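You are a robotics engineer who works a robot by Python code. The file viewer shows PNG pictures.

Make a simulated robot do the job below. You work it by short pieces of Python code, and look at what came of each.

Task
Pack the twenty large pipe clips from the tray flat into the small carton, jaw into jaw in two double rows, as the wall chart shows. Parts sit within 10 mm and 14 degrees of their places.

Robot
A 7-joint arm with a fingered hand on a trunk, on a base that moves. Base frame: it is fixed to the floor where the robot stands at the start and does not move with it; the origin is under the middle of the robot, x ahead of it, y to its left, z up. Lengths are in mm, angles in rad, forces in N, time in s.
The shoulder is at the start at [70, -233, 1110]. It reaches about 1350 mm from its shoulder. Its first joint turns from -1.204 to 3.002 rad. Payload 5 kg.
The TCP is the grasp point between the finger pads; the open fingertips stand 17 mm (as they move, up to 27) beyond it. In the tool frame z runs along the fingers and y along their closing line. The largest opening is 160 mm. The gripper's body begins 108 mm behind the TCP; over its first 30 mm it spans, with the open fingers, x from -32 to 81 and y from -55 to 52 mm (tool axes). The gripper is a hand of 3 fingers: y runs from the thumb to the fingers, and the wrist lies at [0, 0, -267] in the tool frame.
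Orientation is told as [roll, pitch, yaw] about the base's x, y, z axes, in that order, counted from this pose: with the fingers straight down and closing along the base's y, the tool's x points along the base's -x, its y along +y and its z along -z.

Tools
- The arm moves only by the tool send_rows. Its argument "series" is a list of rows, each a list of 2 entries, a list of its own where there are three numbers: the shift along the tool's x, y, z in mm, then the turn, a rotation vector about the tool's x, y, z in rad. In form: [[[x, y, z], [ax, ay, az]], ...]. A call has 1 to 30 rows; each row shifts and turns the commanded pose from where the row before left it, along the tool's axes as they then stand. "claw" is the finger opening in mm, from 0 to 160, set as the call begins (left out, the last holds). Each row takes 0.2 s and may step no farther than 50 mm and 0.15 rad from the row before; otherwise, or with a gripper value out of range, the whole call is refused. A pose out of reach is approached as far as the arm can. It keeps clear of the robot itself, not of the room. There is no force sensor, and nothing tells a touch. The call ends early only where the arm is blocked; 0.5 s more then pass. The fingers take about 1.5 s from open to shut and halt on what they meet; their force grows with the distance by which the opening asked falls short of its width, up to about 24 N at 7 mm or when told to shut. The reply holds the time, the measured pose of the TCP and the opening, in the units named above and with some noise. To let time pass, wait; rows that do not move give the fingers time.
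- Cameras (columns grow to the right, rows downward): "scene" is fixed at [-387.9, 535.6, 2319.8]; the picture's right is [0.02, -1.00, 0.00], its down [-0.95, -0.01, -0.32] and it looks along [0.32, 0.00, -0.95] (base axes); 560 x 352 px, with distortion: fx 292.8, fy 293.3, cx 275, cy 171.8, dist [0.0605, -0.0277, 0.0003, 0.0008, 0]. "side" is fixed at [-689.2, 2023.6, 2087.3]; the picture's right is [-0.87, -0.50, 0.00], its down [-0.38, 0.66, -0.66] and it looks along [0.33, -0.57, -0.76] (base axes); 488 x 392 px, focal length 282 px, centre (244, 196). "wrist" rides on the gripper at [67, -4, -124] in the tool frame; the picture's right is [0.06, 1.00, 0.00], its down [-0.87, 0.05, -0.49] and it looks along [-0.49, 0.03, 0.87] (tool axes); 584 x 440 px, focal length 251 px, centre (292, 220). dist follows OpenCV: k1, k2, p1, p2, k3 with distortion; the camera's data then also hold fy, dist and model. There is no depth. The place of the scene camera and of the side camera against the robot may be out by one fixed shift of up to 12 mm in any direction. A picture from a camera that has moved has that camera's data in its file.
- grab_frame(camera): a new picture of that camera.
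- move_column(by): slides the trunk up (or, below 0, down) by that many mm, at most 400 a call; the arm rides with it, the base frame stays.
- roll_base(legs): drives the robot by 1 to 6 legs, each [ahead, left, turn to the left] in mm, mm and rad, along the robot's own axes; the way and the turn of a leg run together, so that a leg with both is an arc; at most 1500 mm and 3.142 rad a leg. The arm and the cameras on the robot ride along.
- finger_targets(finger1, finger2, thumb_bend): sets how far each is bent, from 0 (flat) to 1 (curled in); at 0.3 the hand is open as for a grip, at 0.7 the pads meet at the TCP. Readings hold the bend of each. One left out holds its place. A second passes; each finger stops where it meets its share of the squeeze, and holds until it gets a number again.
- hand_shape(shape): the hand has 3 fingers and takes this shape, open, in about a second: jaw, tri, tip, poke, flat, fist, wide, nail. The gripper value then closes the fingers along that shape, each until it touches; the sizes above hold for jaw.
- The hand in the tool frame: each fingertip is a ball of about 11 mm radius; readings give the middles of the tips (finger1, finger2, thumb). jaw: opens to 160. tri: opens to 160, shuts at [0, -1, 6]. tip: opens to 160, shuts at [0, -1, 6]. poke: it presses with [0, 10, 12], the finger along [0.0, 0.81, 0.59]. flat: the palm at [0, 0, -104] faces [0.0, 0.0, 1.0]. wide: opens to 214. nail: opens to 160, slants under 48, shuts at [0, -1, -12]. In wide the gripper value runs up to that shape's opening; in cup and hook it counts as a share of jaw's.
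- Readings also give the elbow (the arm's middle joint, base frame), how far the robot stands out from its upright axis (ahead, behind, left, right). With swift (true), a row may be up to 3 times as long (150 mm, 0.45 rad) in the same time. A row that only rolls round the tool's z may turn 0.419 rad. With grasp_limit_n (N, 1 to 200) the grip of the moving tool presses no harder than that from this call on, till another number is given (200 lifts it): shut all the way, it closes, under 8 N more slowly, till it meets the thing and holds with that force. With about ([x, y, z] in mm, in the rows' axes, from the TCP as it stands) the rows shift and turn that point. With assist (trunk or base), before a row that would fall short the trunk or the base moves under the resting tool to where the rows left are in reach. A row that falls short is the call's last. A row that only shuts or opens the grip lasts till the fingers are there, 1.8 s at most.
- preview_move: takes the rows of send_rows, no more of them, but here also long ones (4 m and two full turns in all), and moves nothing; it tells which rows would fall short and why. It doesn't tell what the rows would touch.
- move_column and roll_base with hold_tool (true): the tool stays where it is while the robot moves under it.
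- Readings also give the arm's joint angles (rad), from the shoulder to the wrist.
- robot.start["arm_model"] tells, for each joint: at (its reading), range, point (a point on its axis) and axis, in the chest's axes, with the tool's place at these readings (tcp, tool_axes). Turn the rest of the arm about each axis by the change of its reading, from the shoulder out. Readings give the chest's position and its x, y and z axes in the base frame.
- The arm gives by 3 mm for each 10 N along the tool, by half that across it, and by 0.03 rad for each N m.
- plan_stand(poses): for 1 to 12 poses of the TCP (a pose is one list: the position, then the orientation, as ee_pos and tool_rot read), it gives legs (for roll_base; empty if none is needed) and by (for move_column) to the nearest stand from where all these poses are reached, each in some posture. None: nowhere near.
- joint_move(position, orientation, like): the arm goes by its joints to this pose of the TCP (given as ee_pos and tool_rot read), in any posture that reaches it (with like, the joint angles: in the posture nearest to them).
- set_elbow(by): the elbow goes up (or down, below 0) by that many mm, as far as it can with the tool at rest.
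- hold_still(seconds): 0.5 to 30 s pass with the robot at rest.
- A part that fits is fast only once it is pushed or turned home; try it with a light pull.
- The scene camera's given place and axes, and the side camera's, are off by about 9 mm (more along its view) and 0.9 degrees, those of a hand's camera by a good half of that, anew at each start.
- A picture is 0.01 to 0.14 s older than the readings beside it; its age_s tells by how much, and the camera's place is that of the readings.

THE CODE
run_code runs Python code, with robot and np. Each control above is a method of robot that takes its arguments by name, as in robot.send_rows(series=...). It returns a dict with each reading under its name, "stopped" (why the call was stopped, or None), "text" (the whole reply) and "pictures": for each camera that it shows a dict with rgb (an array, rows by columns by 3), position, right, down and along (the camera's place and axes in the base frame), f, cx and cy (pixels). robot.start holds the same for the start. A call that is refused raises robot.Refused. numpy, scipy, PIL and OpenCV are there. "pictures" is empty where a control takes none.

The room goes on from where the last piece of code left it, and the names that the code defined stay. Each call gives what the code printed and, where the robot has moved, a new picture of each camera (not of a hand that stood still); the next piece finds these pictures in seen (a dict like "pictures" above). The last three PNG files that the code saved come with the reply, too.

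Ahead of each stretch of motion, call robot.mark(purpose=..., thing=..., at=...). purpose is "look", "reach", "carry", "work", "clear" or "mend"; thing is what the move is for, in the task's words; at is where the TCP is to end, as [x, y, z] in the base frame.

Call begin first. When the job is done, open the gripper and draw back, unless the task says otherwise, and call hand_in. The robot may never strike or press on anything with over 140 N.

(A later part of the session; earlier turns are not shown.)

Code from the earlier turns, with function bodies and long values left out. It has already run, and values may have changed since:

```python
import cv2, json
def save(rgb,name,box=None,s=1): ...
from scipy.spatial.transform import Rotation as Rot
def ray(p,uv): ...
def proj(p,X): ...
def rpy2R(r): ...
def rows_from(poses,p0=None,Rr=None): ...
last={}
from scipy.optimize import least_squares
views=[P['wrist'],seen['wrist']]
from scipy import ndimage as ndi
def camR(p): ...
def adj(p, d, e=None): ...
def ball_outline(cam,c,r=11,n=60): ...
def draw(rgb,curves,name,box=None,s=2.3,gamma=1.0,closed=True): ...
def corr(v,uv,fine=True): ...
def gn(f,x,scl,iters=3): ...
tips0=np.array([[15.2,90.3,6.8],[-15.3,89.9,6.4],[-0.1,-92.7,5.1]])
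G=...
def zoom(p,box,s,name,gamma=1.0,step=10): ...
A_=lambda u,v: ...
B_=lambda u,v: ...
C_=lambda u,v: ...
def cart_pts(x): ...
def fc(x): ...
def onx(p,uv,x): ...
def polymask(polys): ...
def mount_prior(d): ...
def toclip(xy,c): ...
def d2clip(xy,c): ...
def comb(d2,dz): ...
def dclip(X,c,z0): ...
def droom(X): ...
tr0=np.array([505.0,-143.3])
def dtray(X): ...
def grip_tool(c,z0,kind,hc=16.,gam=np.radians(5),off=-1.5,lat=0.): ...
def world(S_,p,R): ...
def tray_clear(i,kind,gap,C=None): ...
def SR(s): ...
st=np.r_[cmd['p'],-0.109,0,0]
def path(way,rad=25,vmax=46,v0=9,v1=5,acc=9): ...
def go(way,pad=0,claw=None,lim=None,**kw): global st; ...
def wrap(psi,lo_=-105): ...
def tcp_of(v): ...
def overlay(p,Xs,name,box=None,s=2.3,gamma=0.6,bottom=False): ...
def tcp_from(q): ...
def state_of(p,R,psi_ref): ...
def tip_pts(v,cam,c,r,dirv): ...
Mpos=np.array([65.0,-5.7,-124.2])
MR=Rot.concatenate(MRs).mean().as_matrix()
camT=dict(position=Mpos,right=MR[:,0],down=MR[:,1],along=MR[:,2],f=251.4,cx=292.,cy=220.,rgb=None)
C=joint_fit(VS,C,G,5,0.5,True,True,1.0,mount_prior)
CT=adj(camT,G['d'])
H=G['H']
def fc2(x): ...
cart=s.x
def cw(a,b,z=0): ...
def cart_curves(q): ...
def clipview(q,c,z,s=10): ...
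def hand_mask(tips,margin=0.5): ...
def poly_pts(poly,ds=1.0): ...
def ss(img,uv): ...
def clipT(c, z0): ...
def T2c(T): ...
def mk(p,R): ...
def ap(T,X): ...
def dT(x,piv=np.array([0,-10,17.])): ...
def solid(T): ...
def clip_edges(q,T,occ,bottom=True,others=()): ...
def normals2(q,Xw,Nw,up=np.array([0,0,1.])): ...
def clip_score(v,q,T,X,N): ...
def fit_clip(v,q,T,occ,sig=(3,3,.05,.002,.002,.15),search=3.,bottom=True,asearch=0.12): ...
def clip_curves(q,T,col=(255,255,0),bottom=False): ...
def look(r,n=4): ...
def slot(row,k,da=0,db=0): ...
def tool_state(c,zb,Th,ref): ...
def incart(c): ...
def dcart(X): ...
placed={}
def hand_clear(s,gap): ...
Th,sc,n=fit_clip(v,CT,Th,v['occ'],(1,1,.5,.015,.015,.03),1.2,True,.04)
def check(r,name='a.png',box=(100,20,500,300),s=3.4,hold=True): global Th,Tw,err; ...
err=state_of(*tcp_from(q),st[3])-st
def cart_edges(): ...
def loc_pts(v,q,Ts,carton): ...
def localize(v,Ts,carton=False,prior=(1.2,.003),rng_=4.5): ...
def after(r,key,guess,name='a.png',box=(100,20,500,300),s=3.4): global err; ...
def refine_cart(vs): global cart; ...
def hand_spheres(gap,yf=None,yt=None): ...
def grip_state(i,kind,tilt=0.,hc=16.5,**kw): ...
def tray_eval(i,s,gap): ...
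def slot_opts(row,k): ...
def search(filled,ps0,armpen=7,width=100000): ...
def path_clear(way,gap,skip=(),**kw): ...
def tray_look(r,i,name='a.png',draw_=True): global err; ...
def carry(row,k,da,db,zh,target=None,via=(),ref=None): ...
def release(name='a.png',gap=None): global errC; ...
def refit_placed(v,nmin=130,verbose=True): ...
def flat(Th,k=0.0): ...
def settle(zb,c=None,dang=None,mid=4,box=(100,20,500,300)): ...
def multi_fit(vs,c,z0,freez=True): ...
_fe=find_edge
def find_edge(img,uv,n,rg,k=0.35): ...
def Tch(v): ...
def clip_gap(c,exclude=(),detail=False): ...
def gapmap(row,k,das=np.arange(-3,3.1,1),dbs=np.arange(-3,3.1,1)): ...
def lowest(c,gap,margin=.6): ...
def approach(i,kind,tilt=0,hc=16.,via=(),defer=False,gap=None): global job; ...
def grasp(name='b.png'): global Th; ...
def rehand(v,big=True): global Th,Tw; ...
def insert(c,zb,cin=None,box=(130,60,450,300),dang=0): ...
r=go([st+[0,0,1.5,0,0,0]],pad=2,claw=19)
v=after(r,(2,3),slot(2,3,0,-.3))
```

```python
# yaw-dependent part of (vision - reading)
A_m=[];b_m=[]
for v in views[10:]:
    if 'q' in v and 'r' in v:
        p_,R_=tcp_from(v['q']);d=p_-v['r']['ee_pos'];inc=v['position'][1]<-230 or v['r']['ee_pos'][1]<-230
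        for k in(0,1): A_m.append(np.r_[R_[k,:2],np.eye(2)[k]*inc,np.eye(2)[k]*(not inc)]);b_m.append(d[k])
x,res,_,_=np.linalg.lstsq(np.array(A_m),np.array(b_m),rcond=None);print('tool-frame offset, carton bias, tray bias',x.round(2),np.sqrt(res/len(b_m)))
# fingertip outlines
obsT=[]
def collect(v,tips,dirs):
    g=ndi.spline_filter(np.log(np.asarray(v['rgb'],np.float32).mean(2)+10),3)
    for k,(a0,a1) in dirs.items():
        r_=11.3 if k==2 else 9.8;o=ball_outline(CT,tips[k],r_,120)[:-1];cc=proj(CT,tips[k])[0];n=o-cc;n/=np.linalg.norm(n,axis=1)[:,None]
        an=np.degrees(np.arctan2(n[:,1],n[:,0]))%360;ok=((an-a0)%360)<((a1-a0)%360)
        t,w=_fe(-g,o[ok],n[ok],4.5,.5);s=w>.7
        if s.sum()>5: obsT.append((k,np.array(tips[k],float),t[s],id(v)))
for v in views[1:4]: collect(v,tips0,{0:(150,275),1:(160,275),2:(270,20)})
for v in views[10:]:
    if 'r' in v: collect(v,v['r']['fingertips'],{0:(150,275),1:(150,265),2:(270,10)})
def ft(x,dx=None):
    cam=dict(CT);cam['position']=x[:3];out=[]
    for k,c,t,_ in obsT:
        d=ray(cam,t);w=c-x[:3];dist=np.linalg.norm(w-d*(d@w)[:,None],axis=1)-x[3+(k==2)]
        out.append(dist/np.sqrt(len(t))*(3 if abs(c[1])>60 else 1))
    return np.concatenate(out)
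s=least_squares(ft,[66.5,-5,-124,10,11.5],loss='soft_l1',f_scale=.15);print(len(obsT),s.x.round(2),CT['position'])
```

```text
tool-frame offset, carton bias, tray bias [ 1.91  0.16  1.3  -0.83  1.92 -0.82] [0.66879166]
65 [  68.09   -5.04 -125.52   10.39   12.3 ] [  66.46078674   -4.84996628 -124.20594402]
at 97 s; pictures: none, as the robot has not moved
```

```python
newM=np.array([68.3,-5.0,-126.0]);dW=rpy2R([0,0,-.1])@(newM-CT['position']);print(dW)
G['d'][:3]=MR.T@(newM-Mpos);CT=adj(camT,G['d']);CTR=camR(CT)
C[:,:2]+=dW[:2];G['z0']+=dW[2];cart[:2]+=dW[:2];cart[6]+=dW[2];cart[7]+=dW[2];ZF=cart[6];tr0=tr0+dW[:2]
for k in placed: placed[k][:2]+=dW[:2]
_droom=droom;_dtray=dtray
def droom(X): return _droom(X-dW)
def dtray(X): return _dtray(X-[0,0,dW[2]])
RT,RF=12.2,10.3;ZT=838.
_gt=grip_tool
def grip_tool(c,z0,kind,hc=16.,gam=None,off=-2.4,lat=0.): return _gt(c,z0,kind,hc,np.radians(10.5),off,lat)
job['hc']=14.5
v,q,T,sc=tray_look(last,13,'c.png');C[13]=T2c(T)
grasp()
errC=np.array([1.2,0,1.2,.004,0,0])
v=carry(1,0,-7,-6,9);refit_placed(v)
```

```text
[-1.84500323  0.03433077  1.79405598]
   loc e [-2.736  2.405 -0.647 -0.    -0.001  0.001] rms 0.37 nw 498 err [-0.156  0.066 -0.812  0.006 -0.001 -0.002] | clip 13 moved [0.1 0. ] -0.1 score 0.64 n 274
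clear [86.5, 59.6, {14: 1.6}]
t 98.2 pos [617.0, -42.3, 786.4] err [-0.9  1.   0.6] [0.002 0.    0.003] gap 9.8 stop None
   tips [[15.3, 16.0, 6.0], [-15.7, 14.0, 5.7], [-0.2, -17.6, 5.4]] q [1.52, 1.13, -1.99, 1.92, -1.14, -0.18, -2.63] elbow clr 216
t 99.1 pos [617.0, -42.3, 786.8] err [-0.9  1.   1. ] [ 0.002 -0.001  0.003] gap 1.6 stop None
   tips [[15.0, 10.8, 6.5], [-15.1, 9.0, 6.5], [0.4, -11.1, 3.8]] q [1.52, 1.13, -1.99, 1.92, -1.14, -0.18, -2.63] elbow clr 215
   in hand [ -2.1 -16.2  20.4] ang 168.4 tilt [ 0.003 -0.001] score 0.66 n 197 moved [ 0.6 -0.1]
path {'room': 68.1, 'cart': 3.7, 'clip': 9.2} 12 hover [ 605.95 -292.13  793.56    2.83   -0.     -0.  ] {'room': np.float64(66.9), 'cart': np.float64(4.7), 'clips': np.float64(12.8)}
t 101.8 pos [607.6, -292.5, 794.9] err [ 1.7 -0.4  1.3] [0.001 0.001 0.006] gap 0.3 stop None
   tips [[15.0, 10.8, 6.5], [-15.1, 9.0, 6.5], [0.4, -10.2, 4.0]] q [1.52, 1.35, -1.97, 1.61, -1.13, -0.03, -2.58] elbow clr 156
   loc e [-2.639  2.191 -0.107 -0.     0.002  0.001] rms 0.28 nw 587 err [-0.473 -1.027  1.448  0.005  0.003 -0.001]
   held [17.4 89.   4. ] z 9.6 in hand [ -3.1 -15.   20.1] tilt [0.021 0.002] score 0.69 n 187
   refit (1, 4) [ 28.1 -75.8  -0.1] score 0.60 n 134
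   refit (1, 3) [ 26.8 -33.7   0. ] score 0.62 n 257
   refit (1, 2) [26.8  9.9 -0.8] score 0.75 n 226
   refit (2, 3) [ 27.4 -53.1   0.2] score 0.73 n 257
at 102 s; pictures: scene, wrist, side, c.png, b.png, a.png
```

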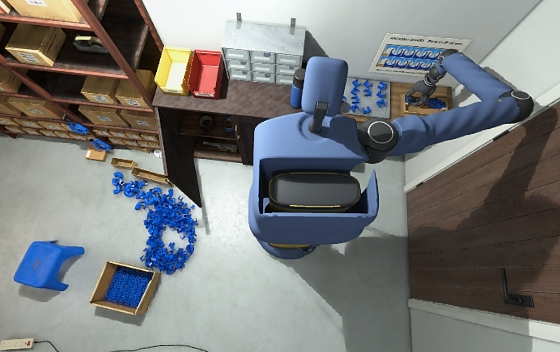

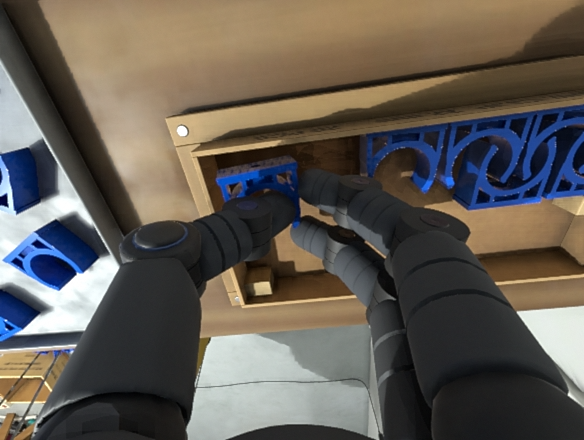

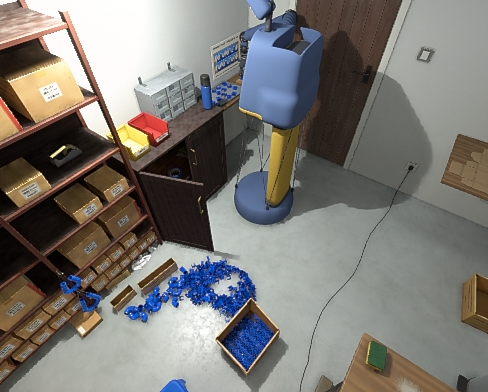

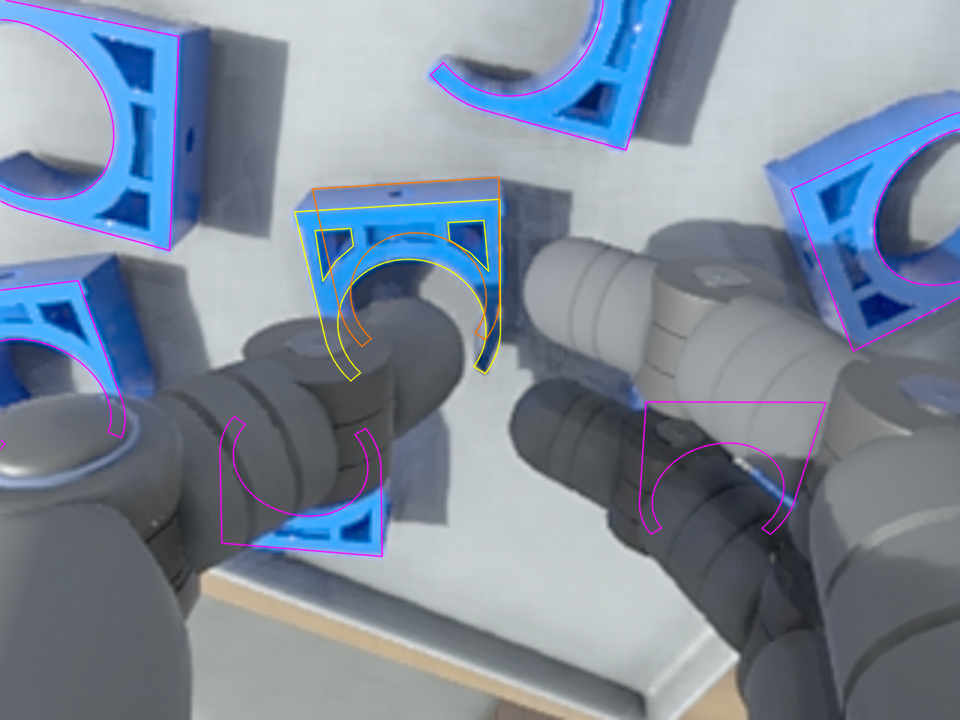

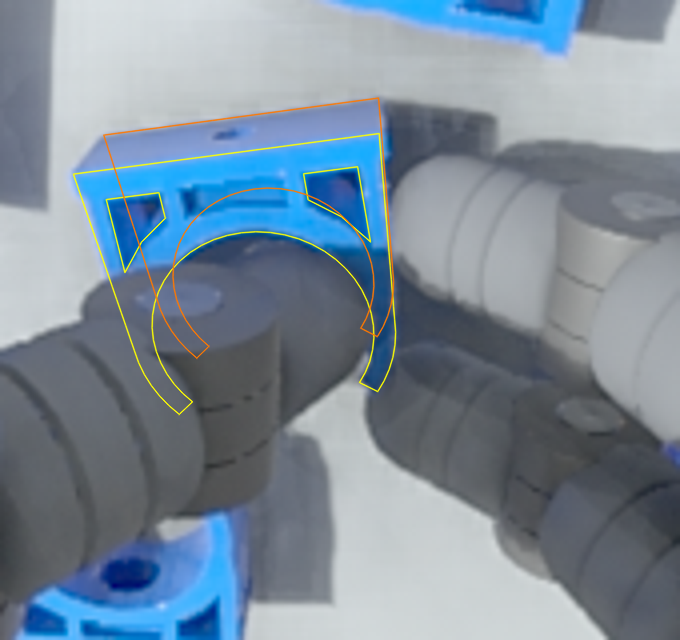

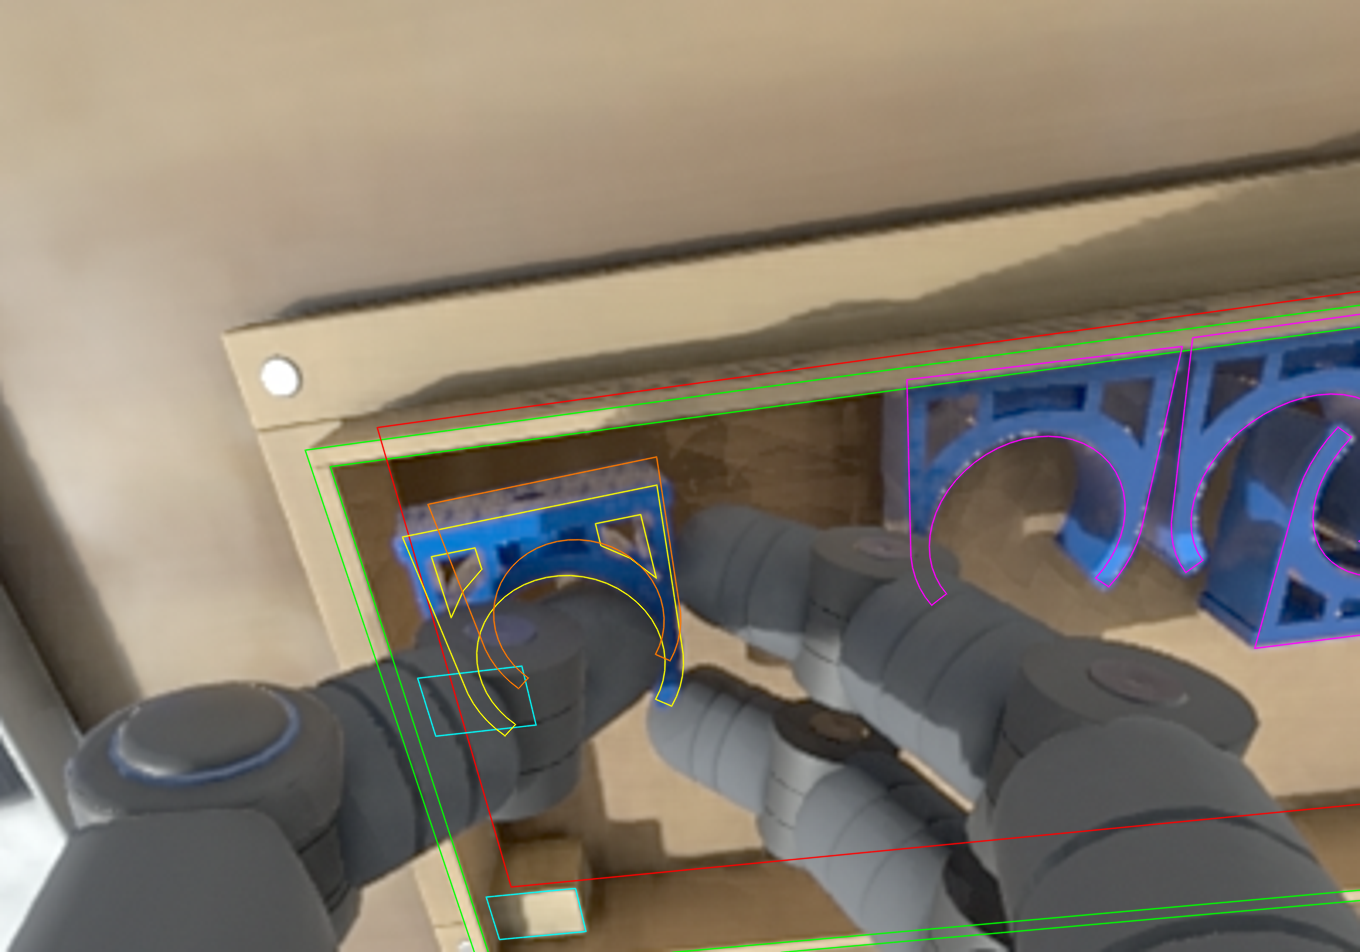

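```python
_ce=clip_edges
def clip_edges(q,T,occ,bottom=True,others=()):
    X,N=_ce(q,T,occ,bottom)
    if q is not CT and T[1,3]<-230 and len(X):
        W_=ap(T,X);dv=q['position']-W_;Y=W_+dv*((cart[7]-W_[:,2])/dv[:,2])[:,None];d=Y[:,:2]-cart[:2];cs_,sn=np.cos(cart[2]),np.sin(cart[2])
        ok=(abs(d@[cs_,sn])<cart[4]/2-1.2)&(abs(d@[-sn,cs_])<cart[3]/2-1.2);X,N=X[ok],N[ok]
    return X,N
_look=look
def look(r,n=4):
    v=_look(r,n);ps=st[3]+.1;h=np.array([1.3,-1.1]);v['position']=v['position']+np.r_[Rot.from_euler('z',ps).as_matrix()[:2,:2]@h-h,0];return v
v=check(last);rehand(v);refit_placed(v)
e_,z_=settle(0.3,slot(1,0,0.2,0.5),dang=0);print(e_,z_)
if e_<1.5 and z_<3: v=release('b.png',gap=9)
```

```text
loc e [-0.361 -0.252 -0.076 -0.     0.002  0.001] rms 0.27 nw 590 err [-0.482 -1.022  1.451  0.005  0.003 -0.001]
   held [17.4 89.4  4.3] z 9.8 in hand [ -3.2 -15.3  20. ] tilt [0.028 0.003] score 0.68 n 189
   held [17.4 89.5  4.3] z 9.8 in hand [ -3.3 -15.4  20. ] ang 164.1 tilt [0.029 0.002] score 0.67
   refit (1, 3) [ 28.2 -33.7  -0.2] score 0.73 n 210
   refit (1, 2) [27.6 10.  -1.3] score 0.79 n 182
   refit (2, 3) [ 27.4 -53.1   0.1] score 0.74 n 257
   final clear {'room': 60.9, 'cart': 3.9, 'clips': 10.4} {'room': 60.9, 'cart': 1.6, 'clips': 8.0}
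t 103.1 pos [613.9, -285.5, 790.7] err [-1.4 -0.9  6.4] [ 0.008 -0.     0.001] gap 1.2 stop None
   tips [[15.1, 12.7, 7.1], [-14.8, 11.5, 7.4], [0.0, -7.9, 3.7]] q [1.51, 1.34, -1.96, 1.6, -1.12, -0.03, -2.49] elbow clr 161
   loc e [-0.816  0.569  0.837 -0.001  0.001  0.   ] rms 0.28 nw 555 err [-2.011 -2.717  6.484  0.004  0.01   0.001]
   held [25.6 94.2  2.9] z 6.0 in hand [ -3.  -13.5  19.7] tilt [0.023 0.014] score 0.61 n 194
3.9874266758716495 5.974315309330223
at 103 s; pictures: scene, wrist, side, a.png
```

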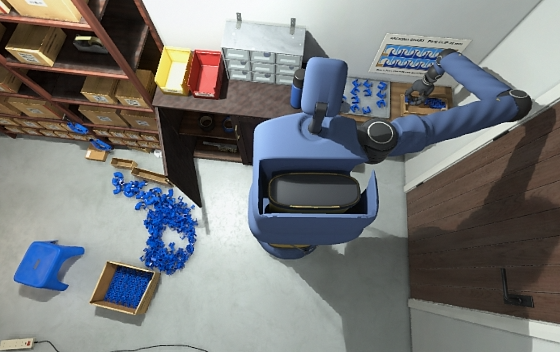

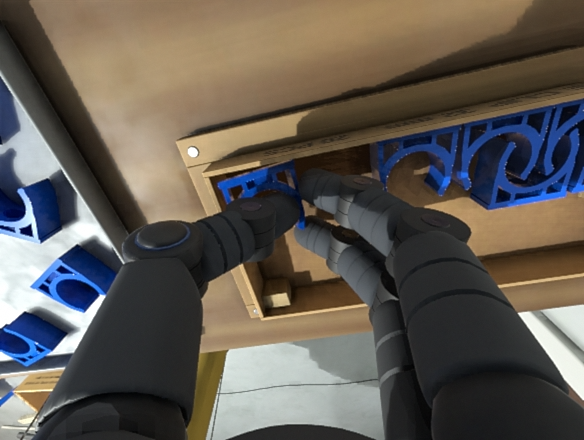

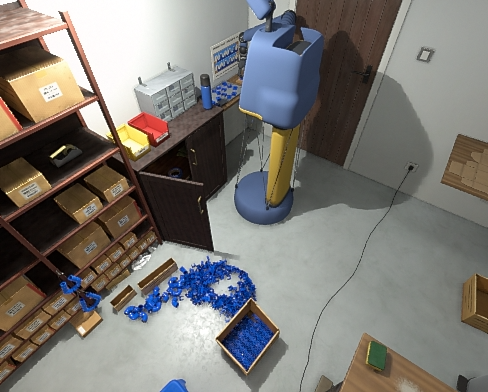

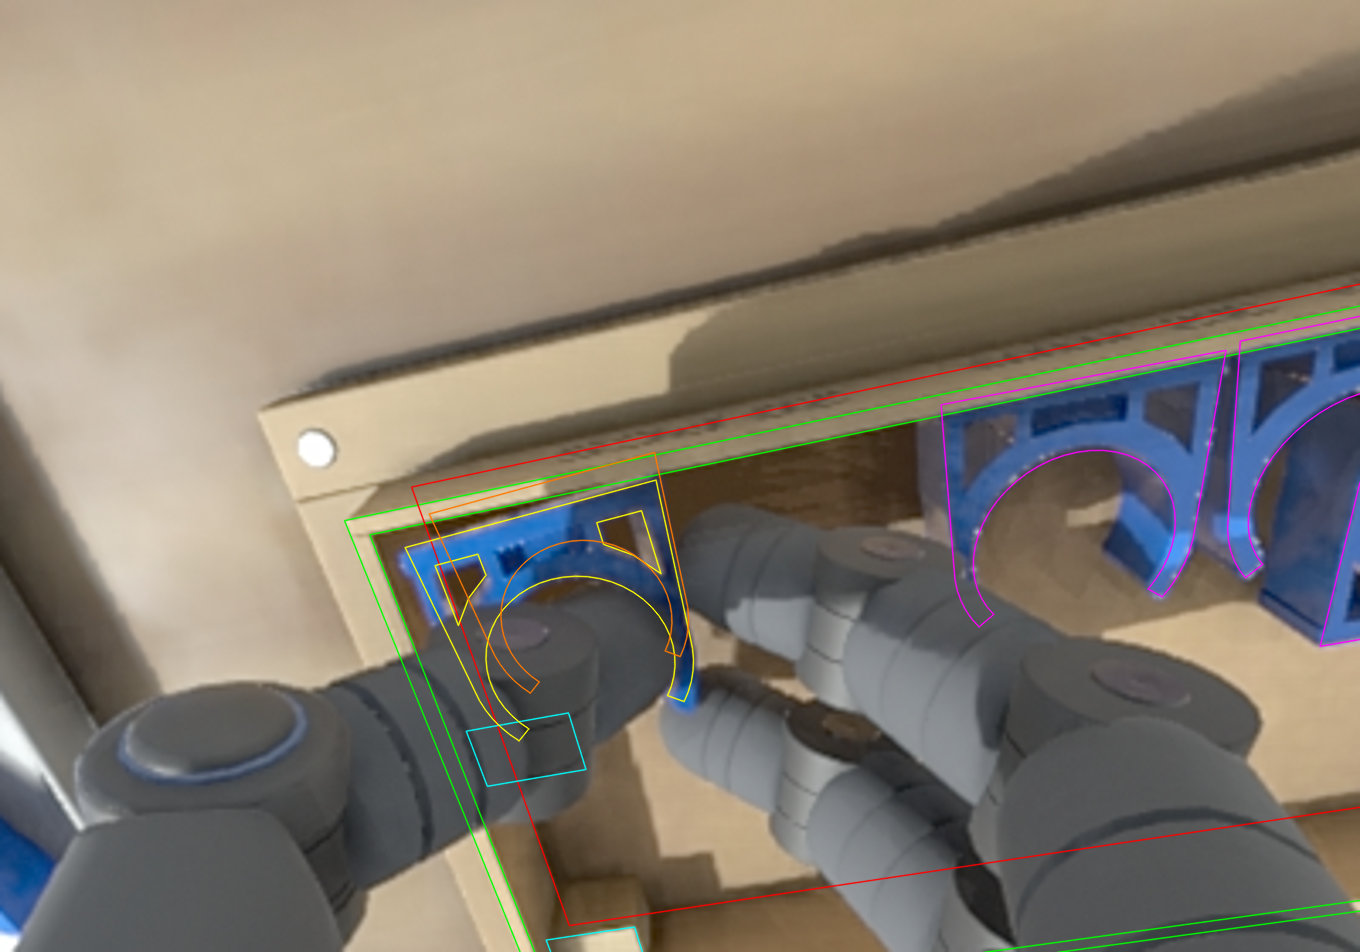

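```python
vs=[v for v in views[-4:]]
print([ (v['r']['time'],v['r']['fingertips']) for v in vs])
a=np.concatenate([vs[k]['rgb'][140:310,195:325] for k in(0,1,3)],1)
save(255*(np.clip(a,0,255)/255)**.5,'a.png',None,3.6)
for v in (vs[1],vs[3]):
    T=Th
    for i in range(3): T,sc,n=fit_clip(v,CT,T,v['occ'],(3,3,3,.15,.15,.1),1.2,True,.04)
    print(T[:3,3].round(1),T[:2,2].round(3),sc)
zoom(vs[3],(160,130,320,330),5.5,'b.png',.5,20)
```

```text
[(99.1, [[15.0, 10.8, 6.5], [-15.1, 9.0, 6.5], [0.4, -11.1, 3.8]]), (101.8, [[15.0, 10.8, 6.5], [-15.1, 9.0, 6.5], [0.4, -10.2, 4.0]]), (101.8, [[15.0, 10.8, 6.5], [-15.1, 9.0, 6.5], [0.4, -10.2, 4.0]]), (103.1, [[15.1, 12.7, 7.1], [-14.8, 11.5, 7.4], [0.0, -7.9, 3.7]])]
[ -3.  -20.   14.1] [0.107 0.293] 0.7910707523225055
[ -5.5 -16.7  14.3] [0.207 0.216] 0.7042656607943418
at 103 s; pictures: a.png, b.png
```

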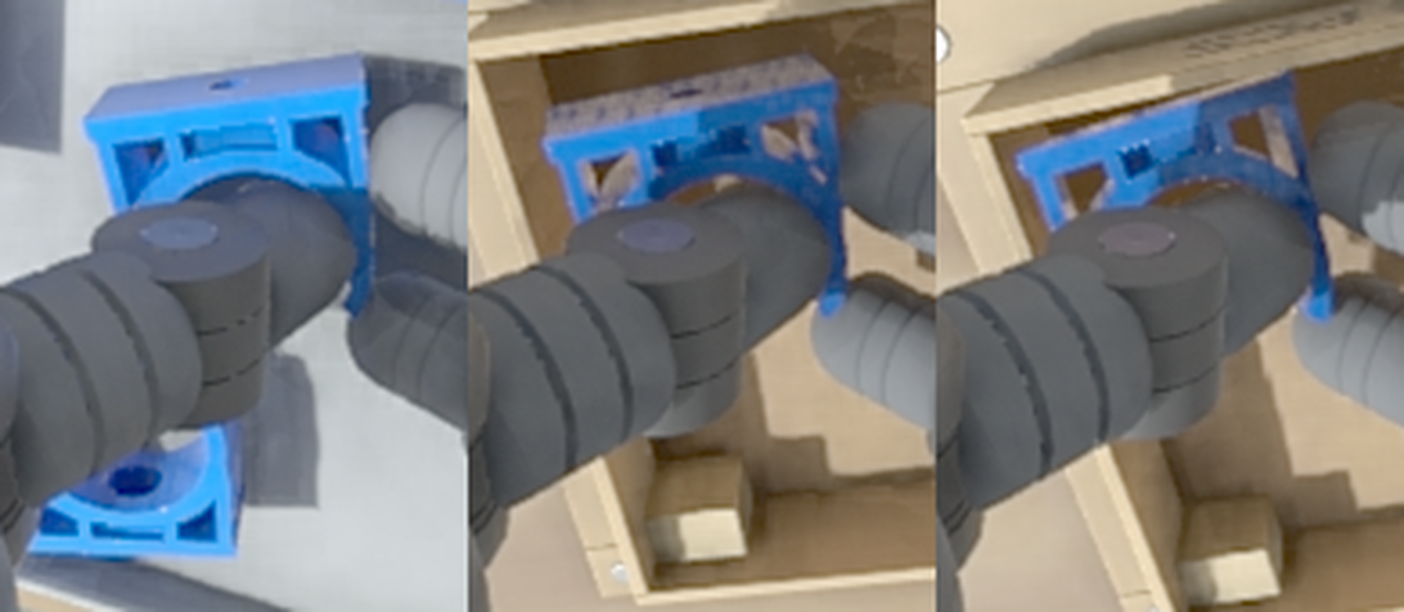

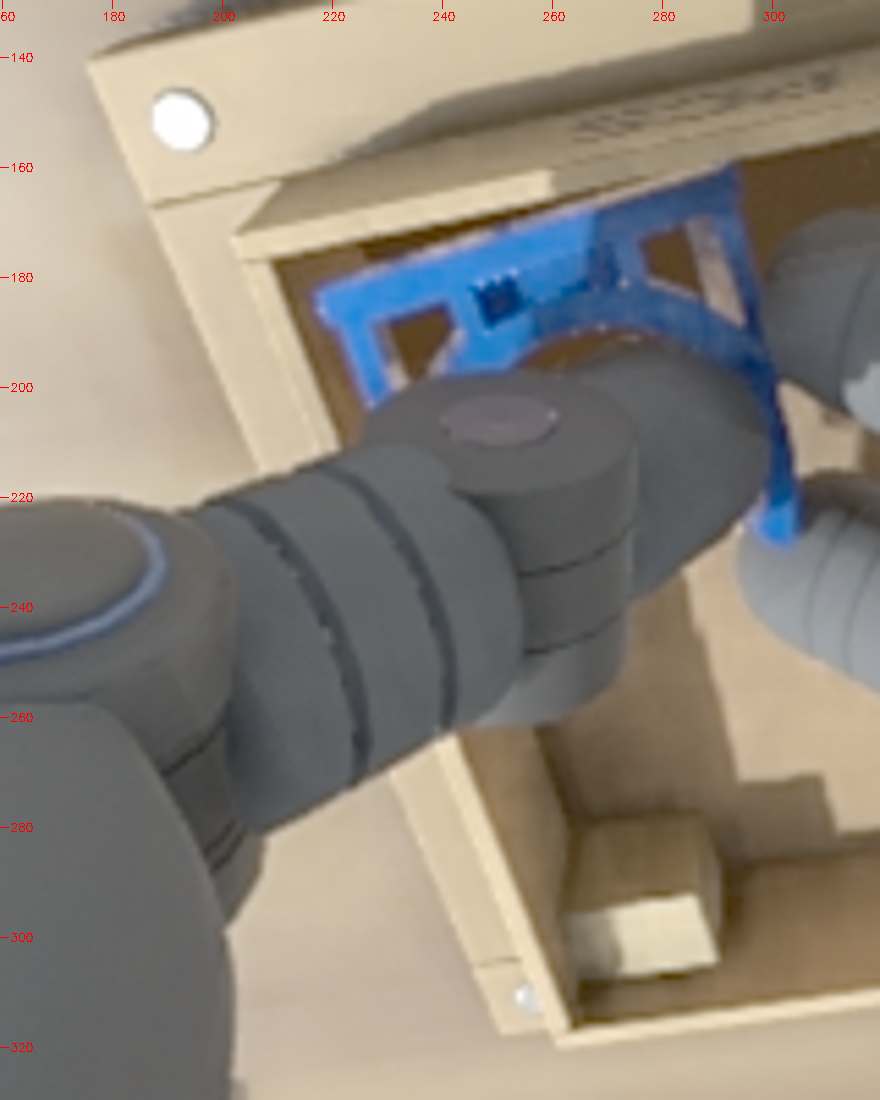

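```python
def freefit(v,T,n_=4):
    for i in range(n_): T,sc,n=fit_clip(v,CT,T,v['occ'],(3,3,3,.15,.15,.1),1.2,True,.04)
    return T,sc
def cab(X):
    d=X[:,:2]-cart[:2];cs_,sn=np.cos(cart[2]),np.sin(cart[2]);return np.c_[d@[cs_,sn],d@[-sn,cs_],X[:,2]-ZF]
KP=np.array([[20.55,-27.35],[15.3,11.7],[-15.3,11.7],[-20.55,-27.35]])
def corners(Tw): return cab(ap(Tw,np.r_[np.c_[KP,[0]*4],np.c_[KP,[H]*4]])).round(1)
v=vs[3]
_ce2=clip_edges
occ=v['occ'].copy();cv2.fillPoly(occ,[np.array([(200,178),(330,151),(330,100),(200,100)])],1);v['occ']=occ
for vv in(vs[2],vs[3]):
    T,sc=freefit(vv,Th,6);Tw=mk(*tcp_from(vv['q']))@T;print(T[:3,3].round(1),T[:2,2].round(3),sc);print(corners(Tw).T)
    draw(vv['rgb'],clip_curves(CT,T,bottom=True)+cart_curves(vv['q']),'a.png' if vv is vs[2] else 'b.png',(180,140,330,280),6,.5)
Tht=T
```

```text
[ -3.  -20.1  13.6] [0.112 0.302] 0.7933509442923441
[[ 46.2   7.2   6.7  45.6  47.1   8.    7.6  46.5]
 [113.5 108.5  79.5  74.6 107.9 102.9  73.9  69. ]
 [ 21.4  21.7  11.9   8.2  37.9  38.2  28.4  24.7]]
[ -6.5 -16.9  11.5] [0.301 0.243] 0.8871351946463228
[[ 50.3  12.1  11.3  49.3  54.1  15.9  15.1  53.1]
 [119.1 112.3  83.4  80.3 113.5 106.7  77.8  74.7]
 [ 14.9  21.6  11.6   1.6  31.   37.7  27.7  17.7]]
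at 103 s; pictures: a.png, b.png
```

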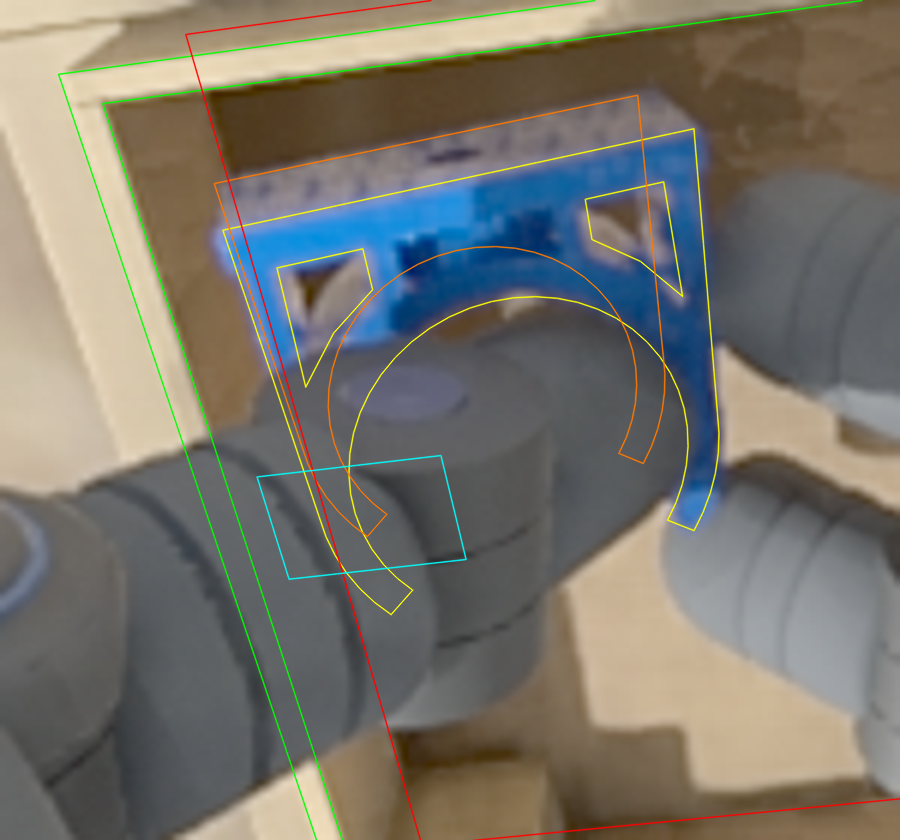

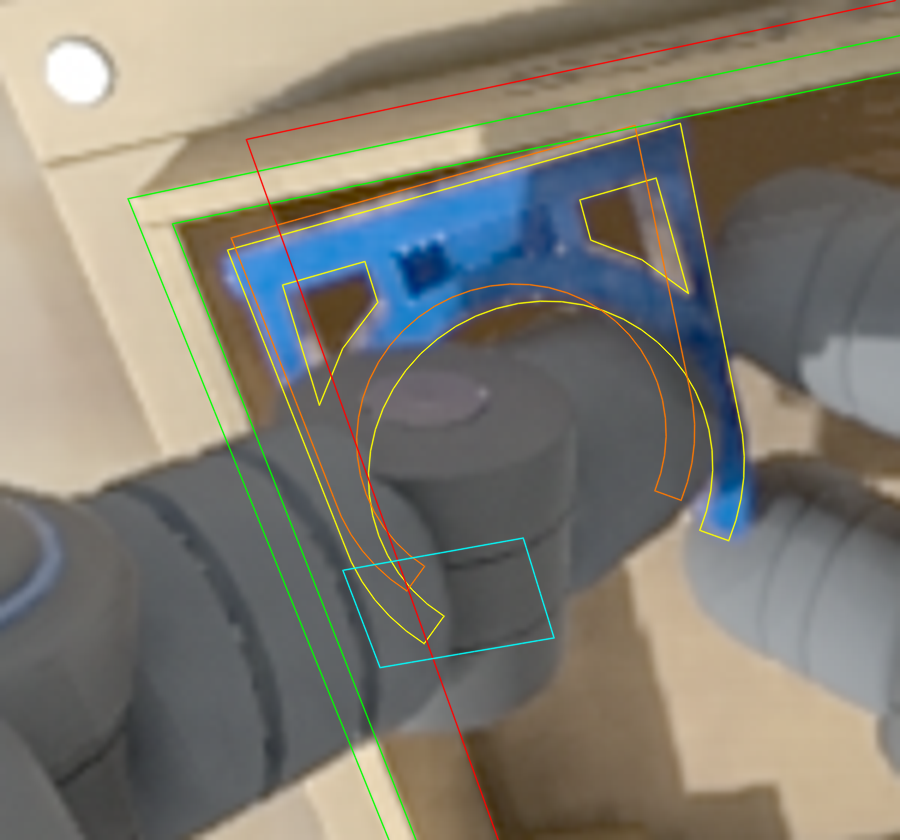

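```python
Th=Tht.copy()
def tool_for(Twant,ref):
    T=Twant@np.linalg.inv(Th);return state_of(T[:3,3],T[:3,:3],ref)
def tilted(c,zb,rv):
    # clip at c with a residual tilt rv (about its u, v axes); lowest corner at zb
    T=clipT(c,ZF)@dT(np.r_[0,0,0,rv,0],np.array([0,-8,0.]));T[2,3]+=ZF+zb-ap(T,np.c_[KP,[0]*4])[:,2].min();return T
for rv in(0,-4,-8,-12):
    Tt=tilted(slot(1,0,0,-.5),0.5,np.radians([0,rv]));s=tool_for(Tt,st[3]);S_=hand_spheres(8);X=world(S_,s[:3],SR(s))
    print(rv,s.round(2),{k:float(x) for k,x in hand_clear(s,0).items()},{k:float(x) for k,x in hand_clear(s,8).items()},'floor',(X[:,2]-S_[:,3]-ZF).min().round(1),corners(Tt)[:4,2])
Tt=tilted(slot(1,0,-2,-3),20,np.radians([0,-6]));s=tool_for(Tt,st[3])-errC*[1,1,1,1,0,0]
now=state_of(*tcp_from(vs[3]['q']),st[3]);w1=now+np.r_[(cw(-1.5,-2.5)-cw(0,0))[:2],12,0,0,0]-errC*[1,1,1,1,0,0]
print(w1,s,path_clear([w1,s],0))
print(robot.preview_move(series=rows_from([(x[:3],SR(x)) for x in path([st,w1,s],rad=6)]))['text'])
```

```text
0 [ 614.46 -284.45  782.49    2.75   -0.35   -0.19] {'room': 88.7, 'cart': -5.7, 'clips': 20.5} {'room': 88.7, 'cart': -8.8, 'clips': 19.3} floor -3.8 [0.5 0.5 0.5 0.5]
-4 [ 614.34 -285.57  782.95    2.74   -0.28   -0.2 ] {'room': 88.7, 'cart': -3.4, 'clips': 17.5} {'room': 88.7, 'cart': -6.2, 'clips': 16.2} floor -2.4 [3.4 3.  0.9 0.5]
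-8 [ 614.22 -286.63  783.33    2.73   -0.21   -0.2 ] {'room': 88.7, 'cart': -0.7, 'clips': 14.6} {'room': 88.7, 'cart': -3.2, 'clips': 13.1} floor -1.0 [6.2 5.5 1.2 0.5]
-12 [ 614.12 -287.61  783.62    2.72   -0.14   -0.21] {'room': 88.7, 'cart': 2.1, 'clips': 11.8} {'room': 88.7, 'cart': -0.2, 'clips': 10.0} floor -1.5 [9.  8.  1.6 0.5]
[ 610.30363758 -289.67768766  801.62096888    2.75180889    0.00624302   -0.00708233] [ 610.8199457  -288.38185671  801.4483065     2.73019374   -0.24633692   -0.1982653 ] ({'room': 61.9, 'cart': 4.6, 'clip': 99.0}, 7)
every row is in reach
fingertips at the last pose, as now bent (base frame): [[622.0, -306.0, 800.0], [596.0, -294.0, 792.0], [616.0, -281.0, 797.0]]
at 103 s; pictures: scene, wrist, side
```

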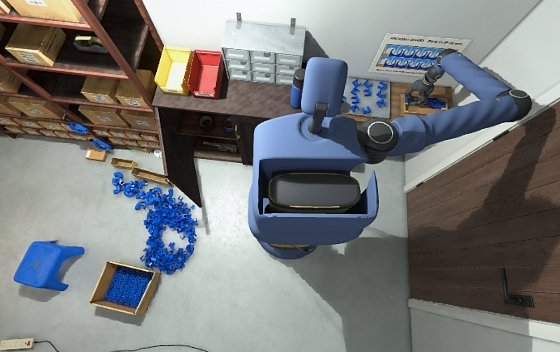

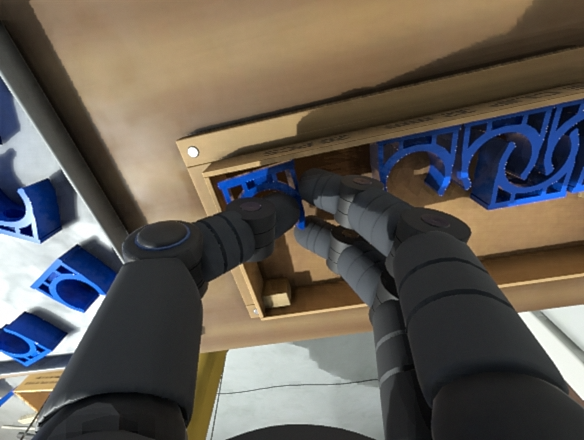

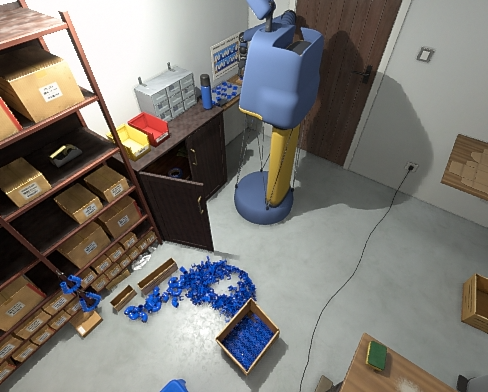

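```python
robot.mark(purpose='mend',thing='pipe clip',at=s[:3].tolist())
r=go([w1,s],rad=6,v0=6,v1=5,acc=6)
def check_free(r,name='a.png',box=(150,110,380,300),s=5):
    global Th,Tw,err
    v=look(r);q=localize(v,[clipT(c,ZF) for c in placed.values()],True,(1.5,.003));err=state_of(*tcp_from(q),st[3])-st
    Th,sc=freefit(v,Th,5);Tw=mk(*tcp_from(q))@Th
    print('   err',err.round(3),'rms %.2f'%v['rms'],'in hand',Th[:3,3].round(1),Th[:2,2].round(3),'score %.2f'%sc,'held',incart(T2c(Tw)));print(corners(Tw).T)
    draw(v['rgb'],clip_curves(CT,Th,bottom=True)+cart_curves(q),name,box,s,.55);return v
v=check_free(r)
```

```text
t 105.2 pos [611.8, -287.5, 800.5] err [ 1.   0.9 -0.9] [ 0.007 -0.005  0.006] gap 0.8 stop None
   tips [[14.9, 10.8, 5.6], [-15.1, 10.6, 5.8], [-0.5, -10.0, 3.2]] q [1.49, 1.42, -1.96, 1.82, -1.01, -0.43, -2.38] elbow clr 145
   err [-0.85  -0.658  0.445  0.006  0.007 -0.007] rms 0.27 in hand [ -5.  -19.1  10.8] [0.283 0.314] score 0.87 held [25.3 95.3 -0.3]
[[ 52.6  13.6  13.6  52.7  51.8  12.8  12.9  51.9]
 [115.4 110.4  80.3  74.9 112.2 107.3  77.2  71.8]
 [ 27.1  24.6  19.2  19.8  44.3  41.8  36.3  37. ]]
at 105 s; pictures: scene, wrist, side, a.png
```

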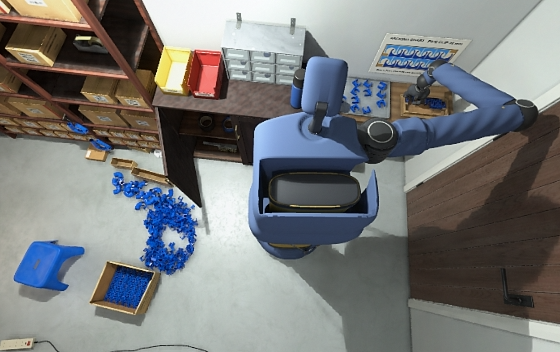

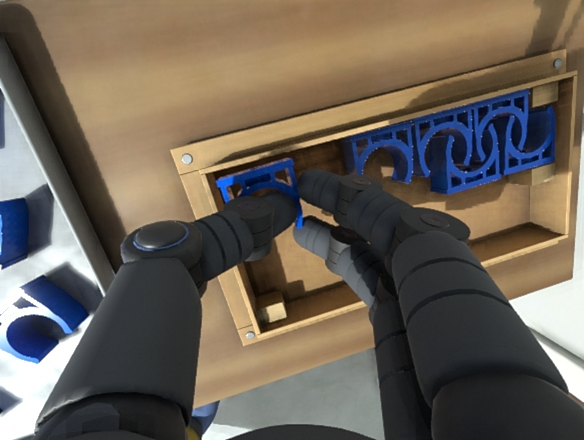

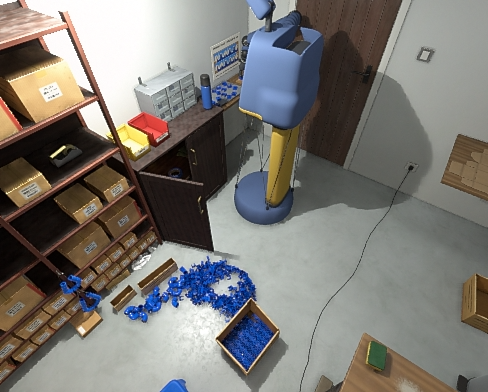

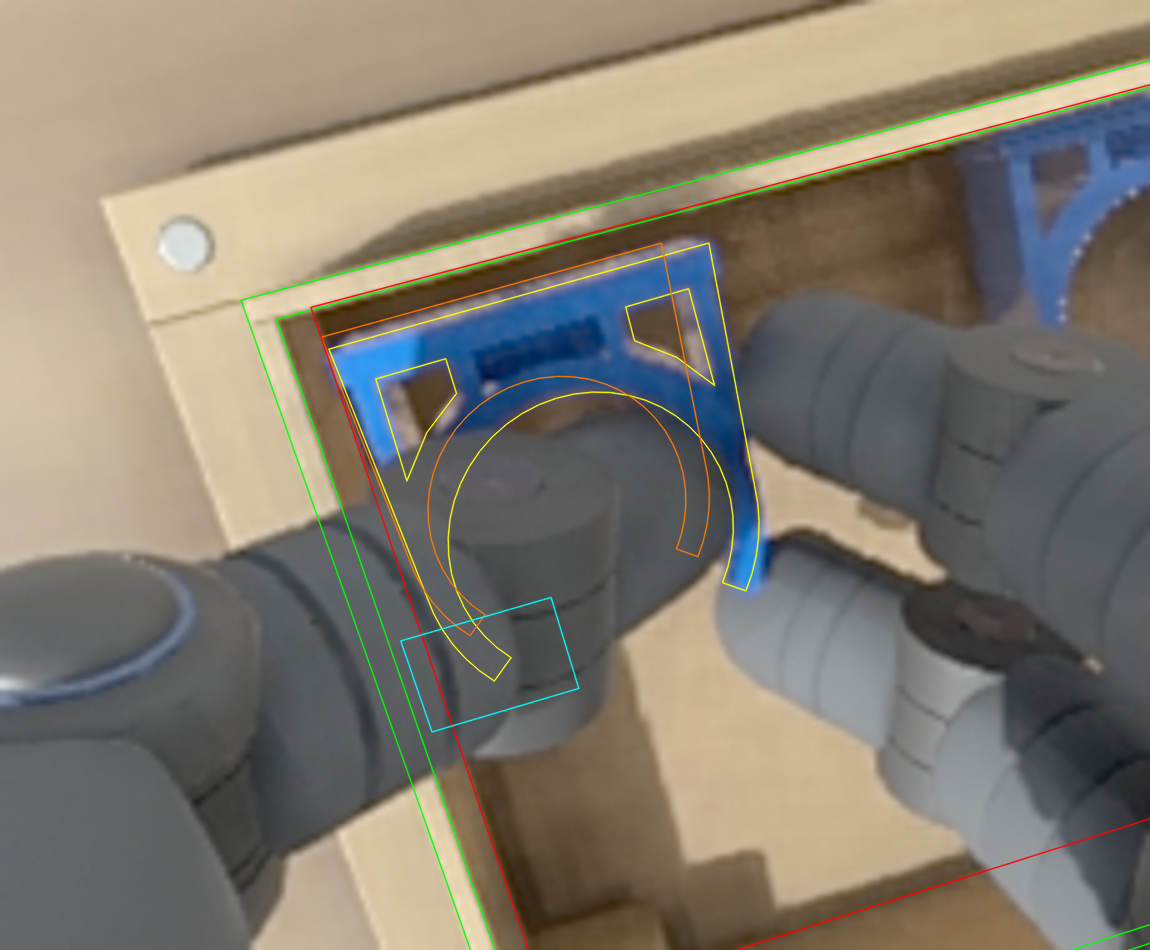

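```python
now=state_of(*tcp_from(views[-1]['q']),st[3])
dxy=(cw(1.9,2.0)-cw(0,0))[:2]
for dz in range(-8,-20,-2):
    s=now+np.r_[dxy,dz,0,0,0];S_=hand_spheres(7);X=world(S_,s[:3],SR(s));print(dz,float(hand_clear(s,0)['cart']),float(hand_clear(s,7)['cart']),(X[:,2]-S_[:,3]-ZF).min().round(1))
dz=max(d for d in np.arange(-18,0,.5) if hand_clear(now+np.r_[dxy,d,0,0,0],6)['cart']<0.3 or d==-18);print(dz)
s=st+np.r_[dxy,dz,0,0,0]
r=go([st+np.r_[dxy,-1,0,0,0],s],v0=3,v1=2.5,acc=3,rad=2);v=check_free(r)
```

```text
-8 6.0 4.8 9.2
-10 4.7 3.1 7.2
-12 3.2 1.5 5.2
-14 1.9 -0.0 3.2
-16 0.7 -1.4 1.2
-18 -0.3 -2.6 -0.8
-14.0
t 106.5 pos [614.3, -285.1, 796.0] err [1.4 1.5 8.6] [ 0.013 -0.006  0.007] gap 1.4 stop None
   tips [[15.0, 10.8, 6.5], [-14.9, 11.6, 7.3], [-0.3, -8.2, 3.4]] q [1.48, 1.4, -1.96, 1.81, -1.0, -0.42, -2.38] elbow clr 150
   err [ 0.787  1.094  9.854  0.003  0.016 -0.007] rms 0.32 in hand [ -5.1 -13.1  11. ] [0.297 0.008] score 0.89 held [26.7 93.6  4. ]
[[ 52.3  13.8  16.2  55.4  53.3  14.8  17.2  56.4]
 [115.9 108.   77.6  75.1 117.8 109.8  79.5  77. ]
 [ 14.5  17.6  20.7  18.8  31.8  34.9  38.1  36.1]]
at 106 s; pictures: scene, wrist, side, a.png
```

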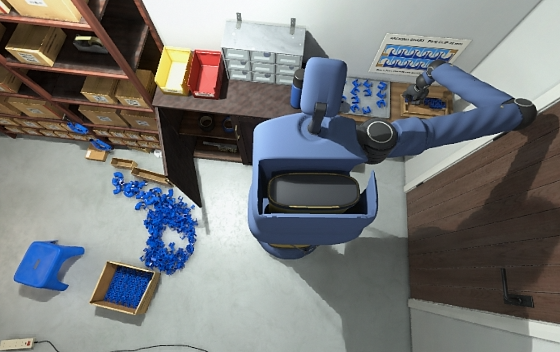

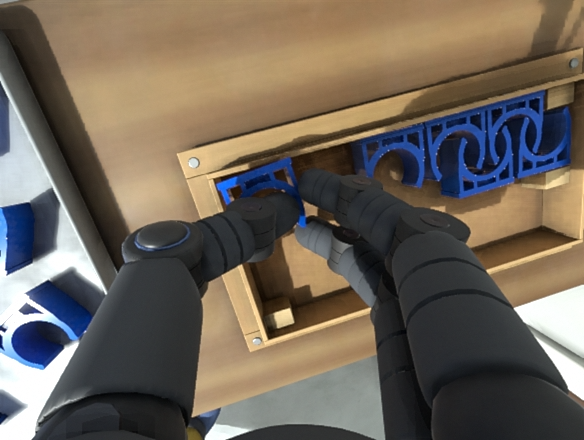

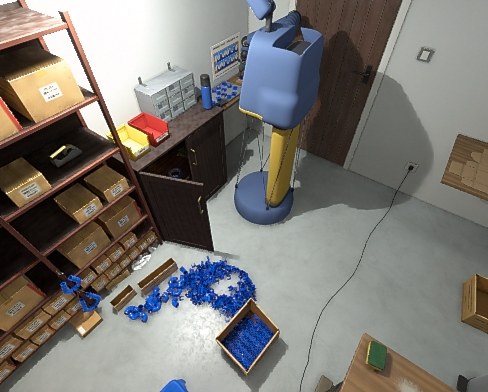

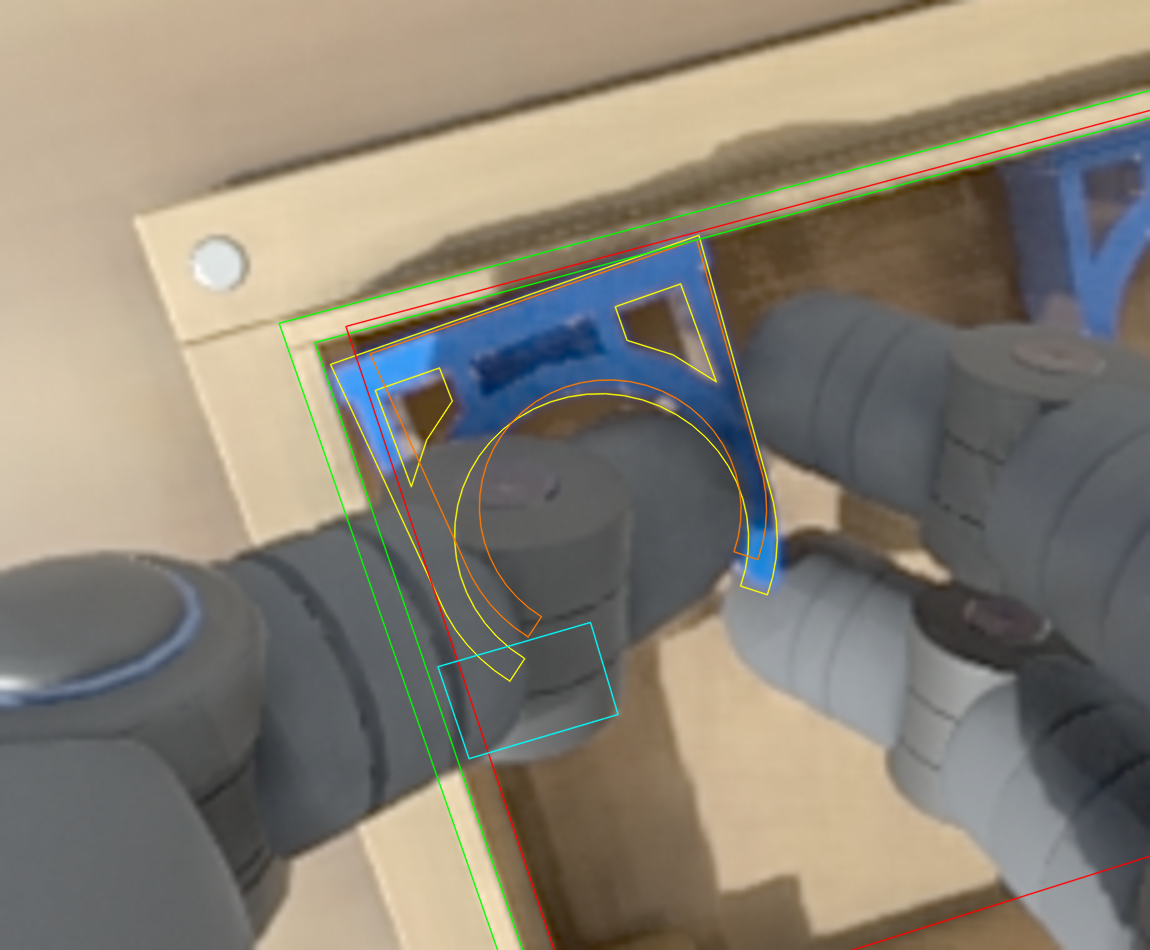

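```python
now=state_of(*tcp_from(views[-1]['q']),st[3])
w1=np.r_[now[:2]+(cw(-2,-2)-cw(0,0))[:2],now[2]+7,st[3:]]
w2=w1+np.r_[(cw(-3,-14)-cw(0,0))[:2],-2,0,0,0];w3=w2.copy();w3[2]=787.3
print({k:float(x) for k,x in hand_clear(w3,0).items()},{k:float(x) for k,x in hand_clear(w3,9).items()})
robot.mark(purpose='mend',thing='pipe clip',at=w3[:3].tolist())
r=go([w1,w2,w3],v0=6,v1=3,acc=5,rad=4);v=check_free(r)
```

```text
{'room': 94.4, 'cart': 7.2, 'clips': 8.3} {'room': 94.4, 'cart': 5.9, 'clips': 5.8}
t 108.0 pos [608.0, -301.7, 786.8] err [ 1.  -0.8 -0.5] [ 0.002 -0.003  0.008] gap 0.4 stop None
   tips [[15.2, 9.4, 6.3], [-15.2, 7.3, 5.4], [-0.3, -8.2, 3.4]] q [1.46, 1.42, -1.95, 1.8, -0.98, -0.43, -2.41] elbow clr 147
   err [ 0.016 -0.115 -0.682  0.006  0.001 -0.005] rms 0.31 in hand [-2.5 -4.9 14.3] [ 0.025 -0.256] score 0.72 held [22.3 68.2 19.9]
[[ 41.4   6.4  16.3  54.7  39.4   4.4  14.3  52.7]
 [ 94.6  76.9  51.6  60.5 102.3  84.7  59.4  68.3]
 [ -4.4  -0.1  13.9  14.4  11.1  15.4  29.4  29.9]]
at 108 s; pictures: scene, wrist, side, a.png
```

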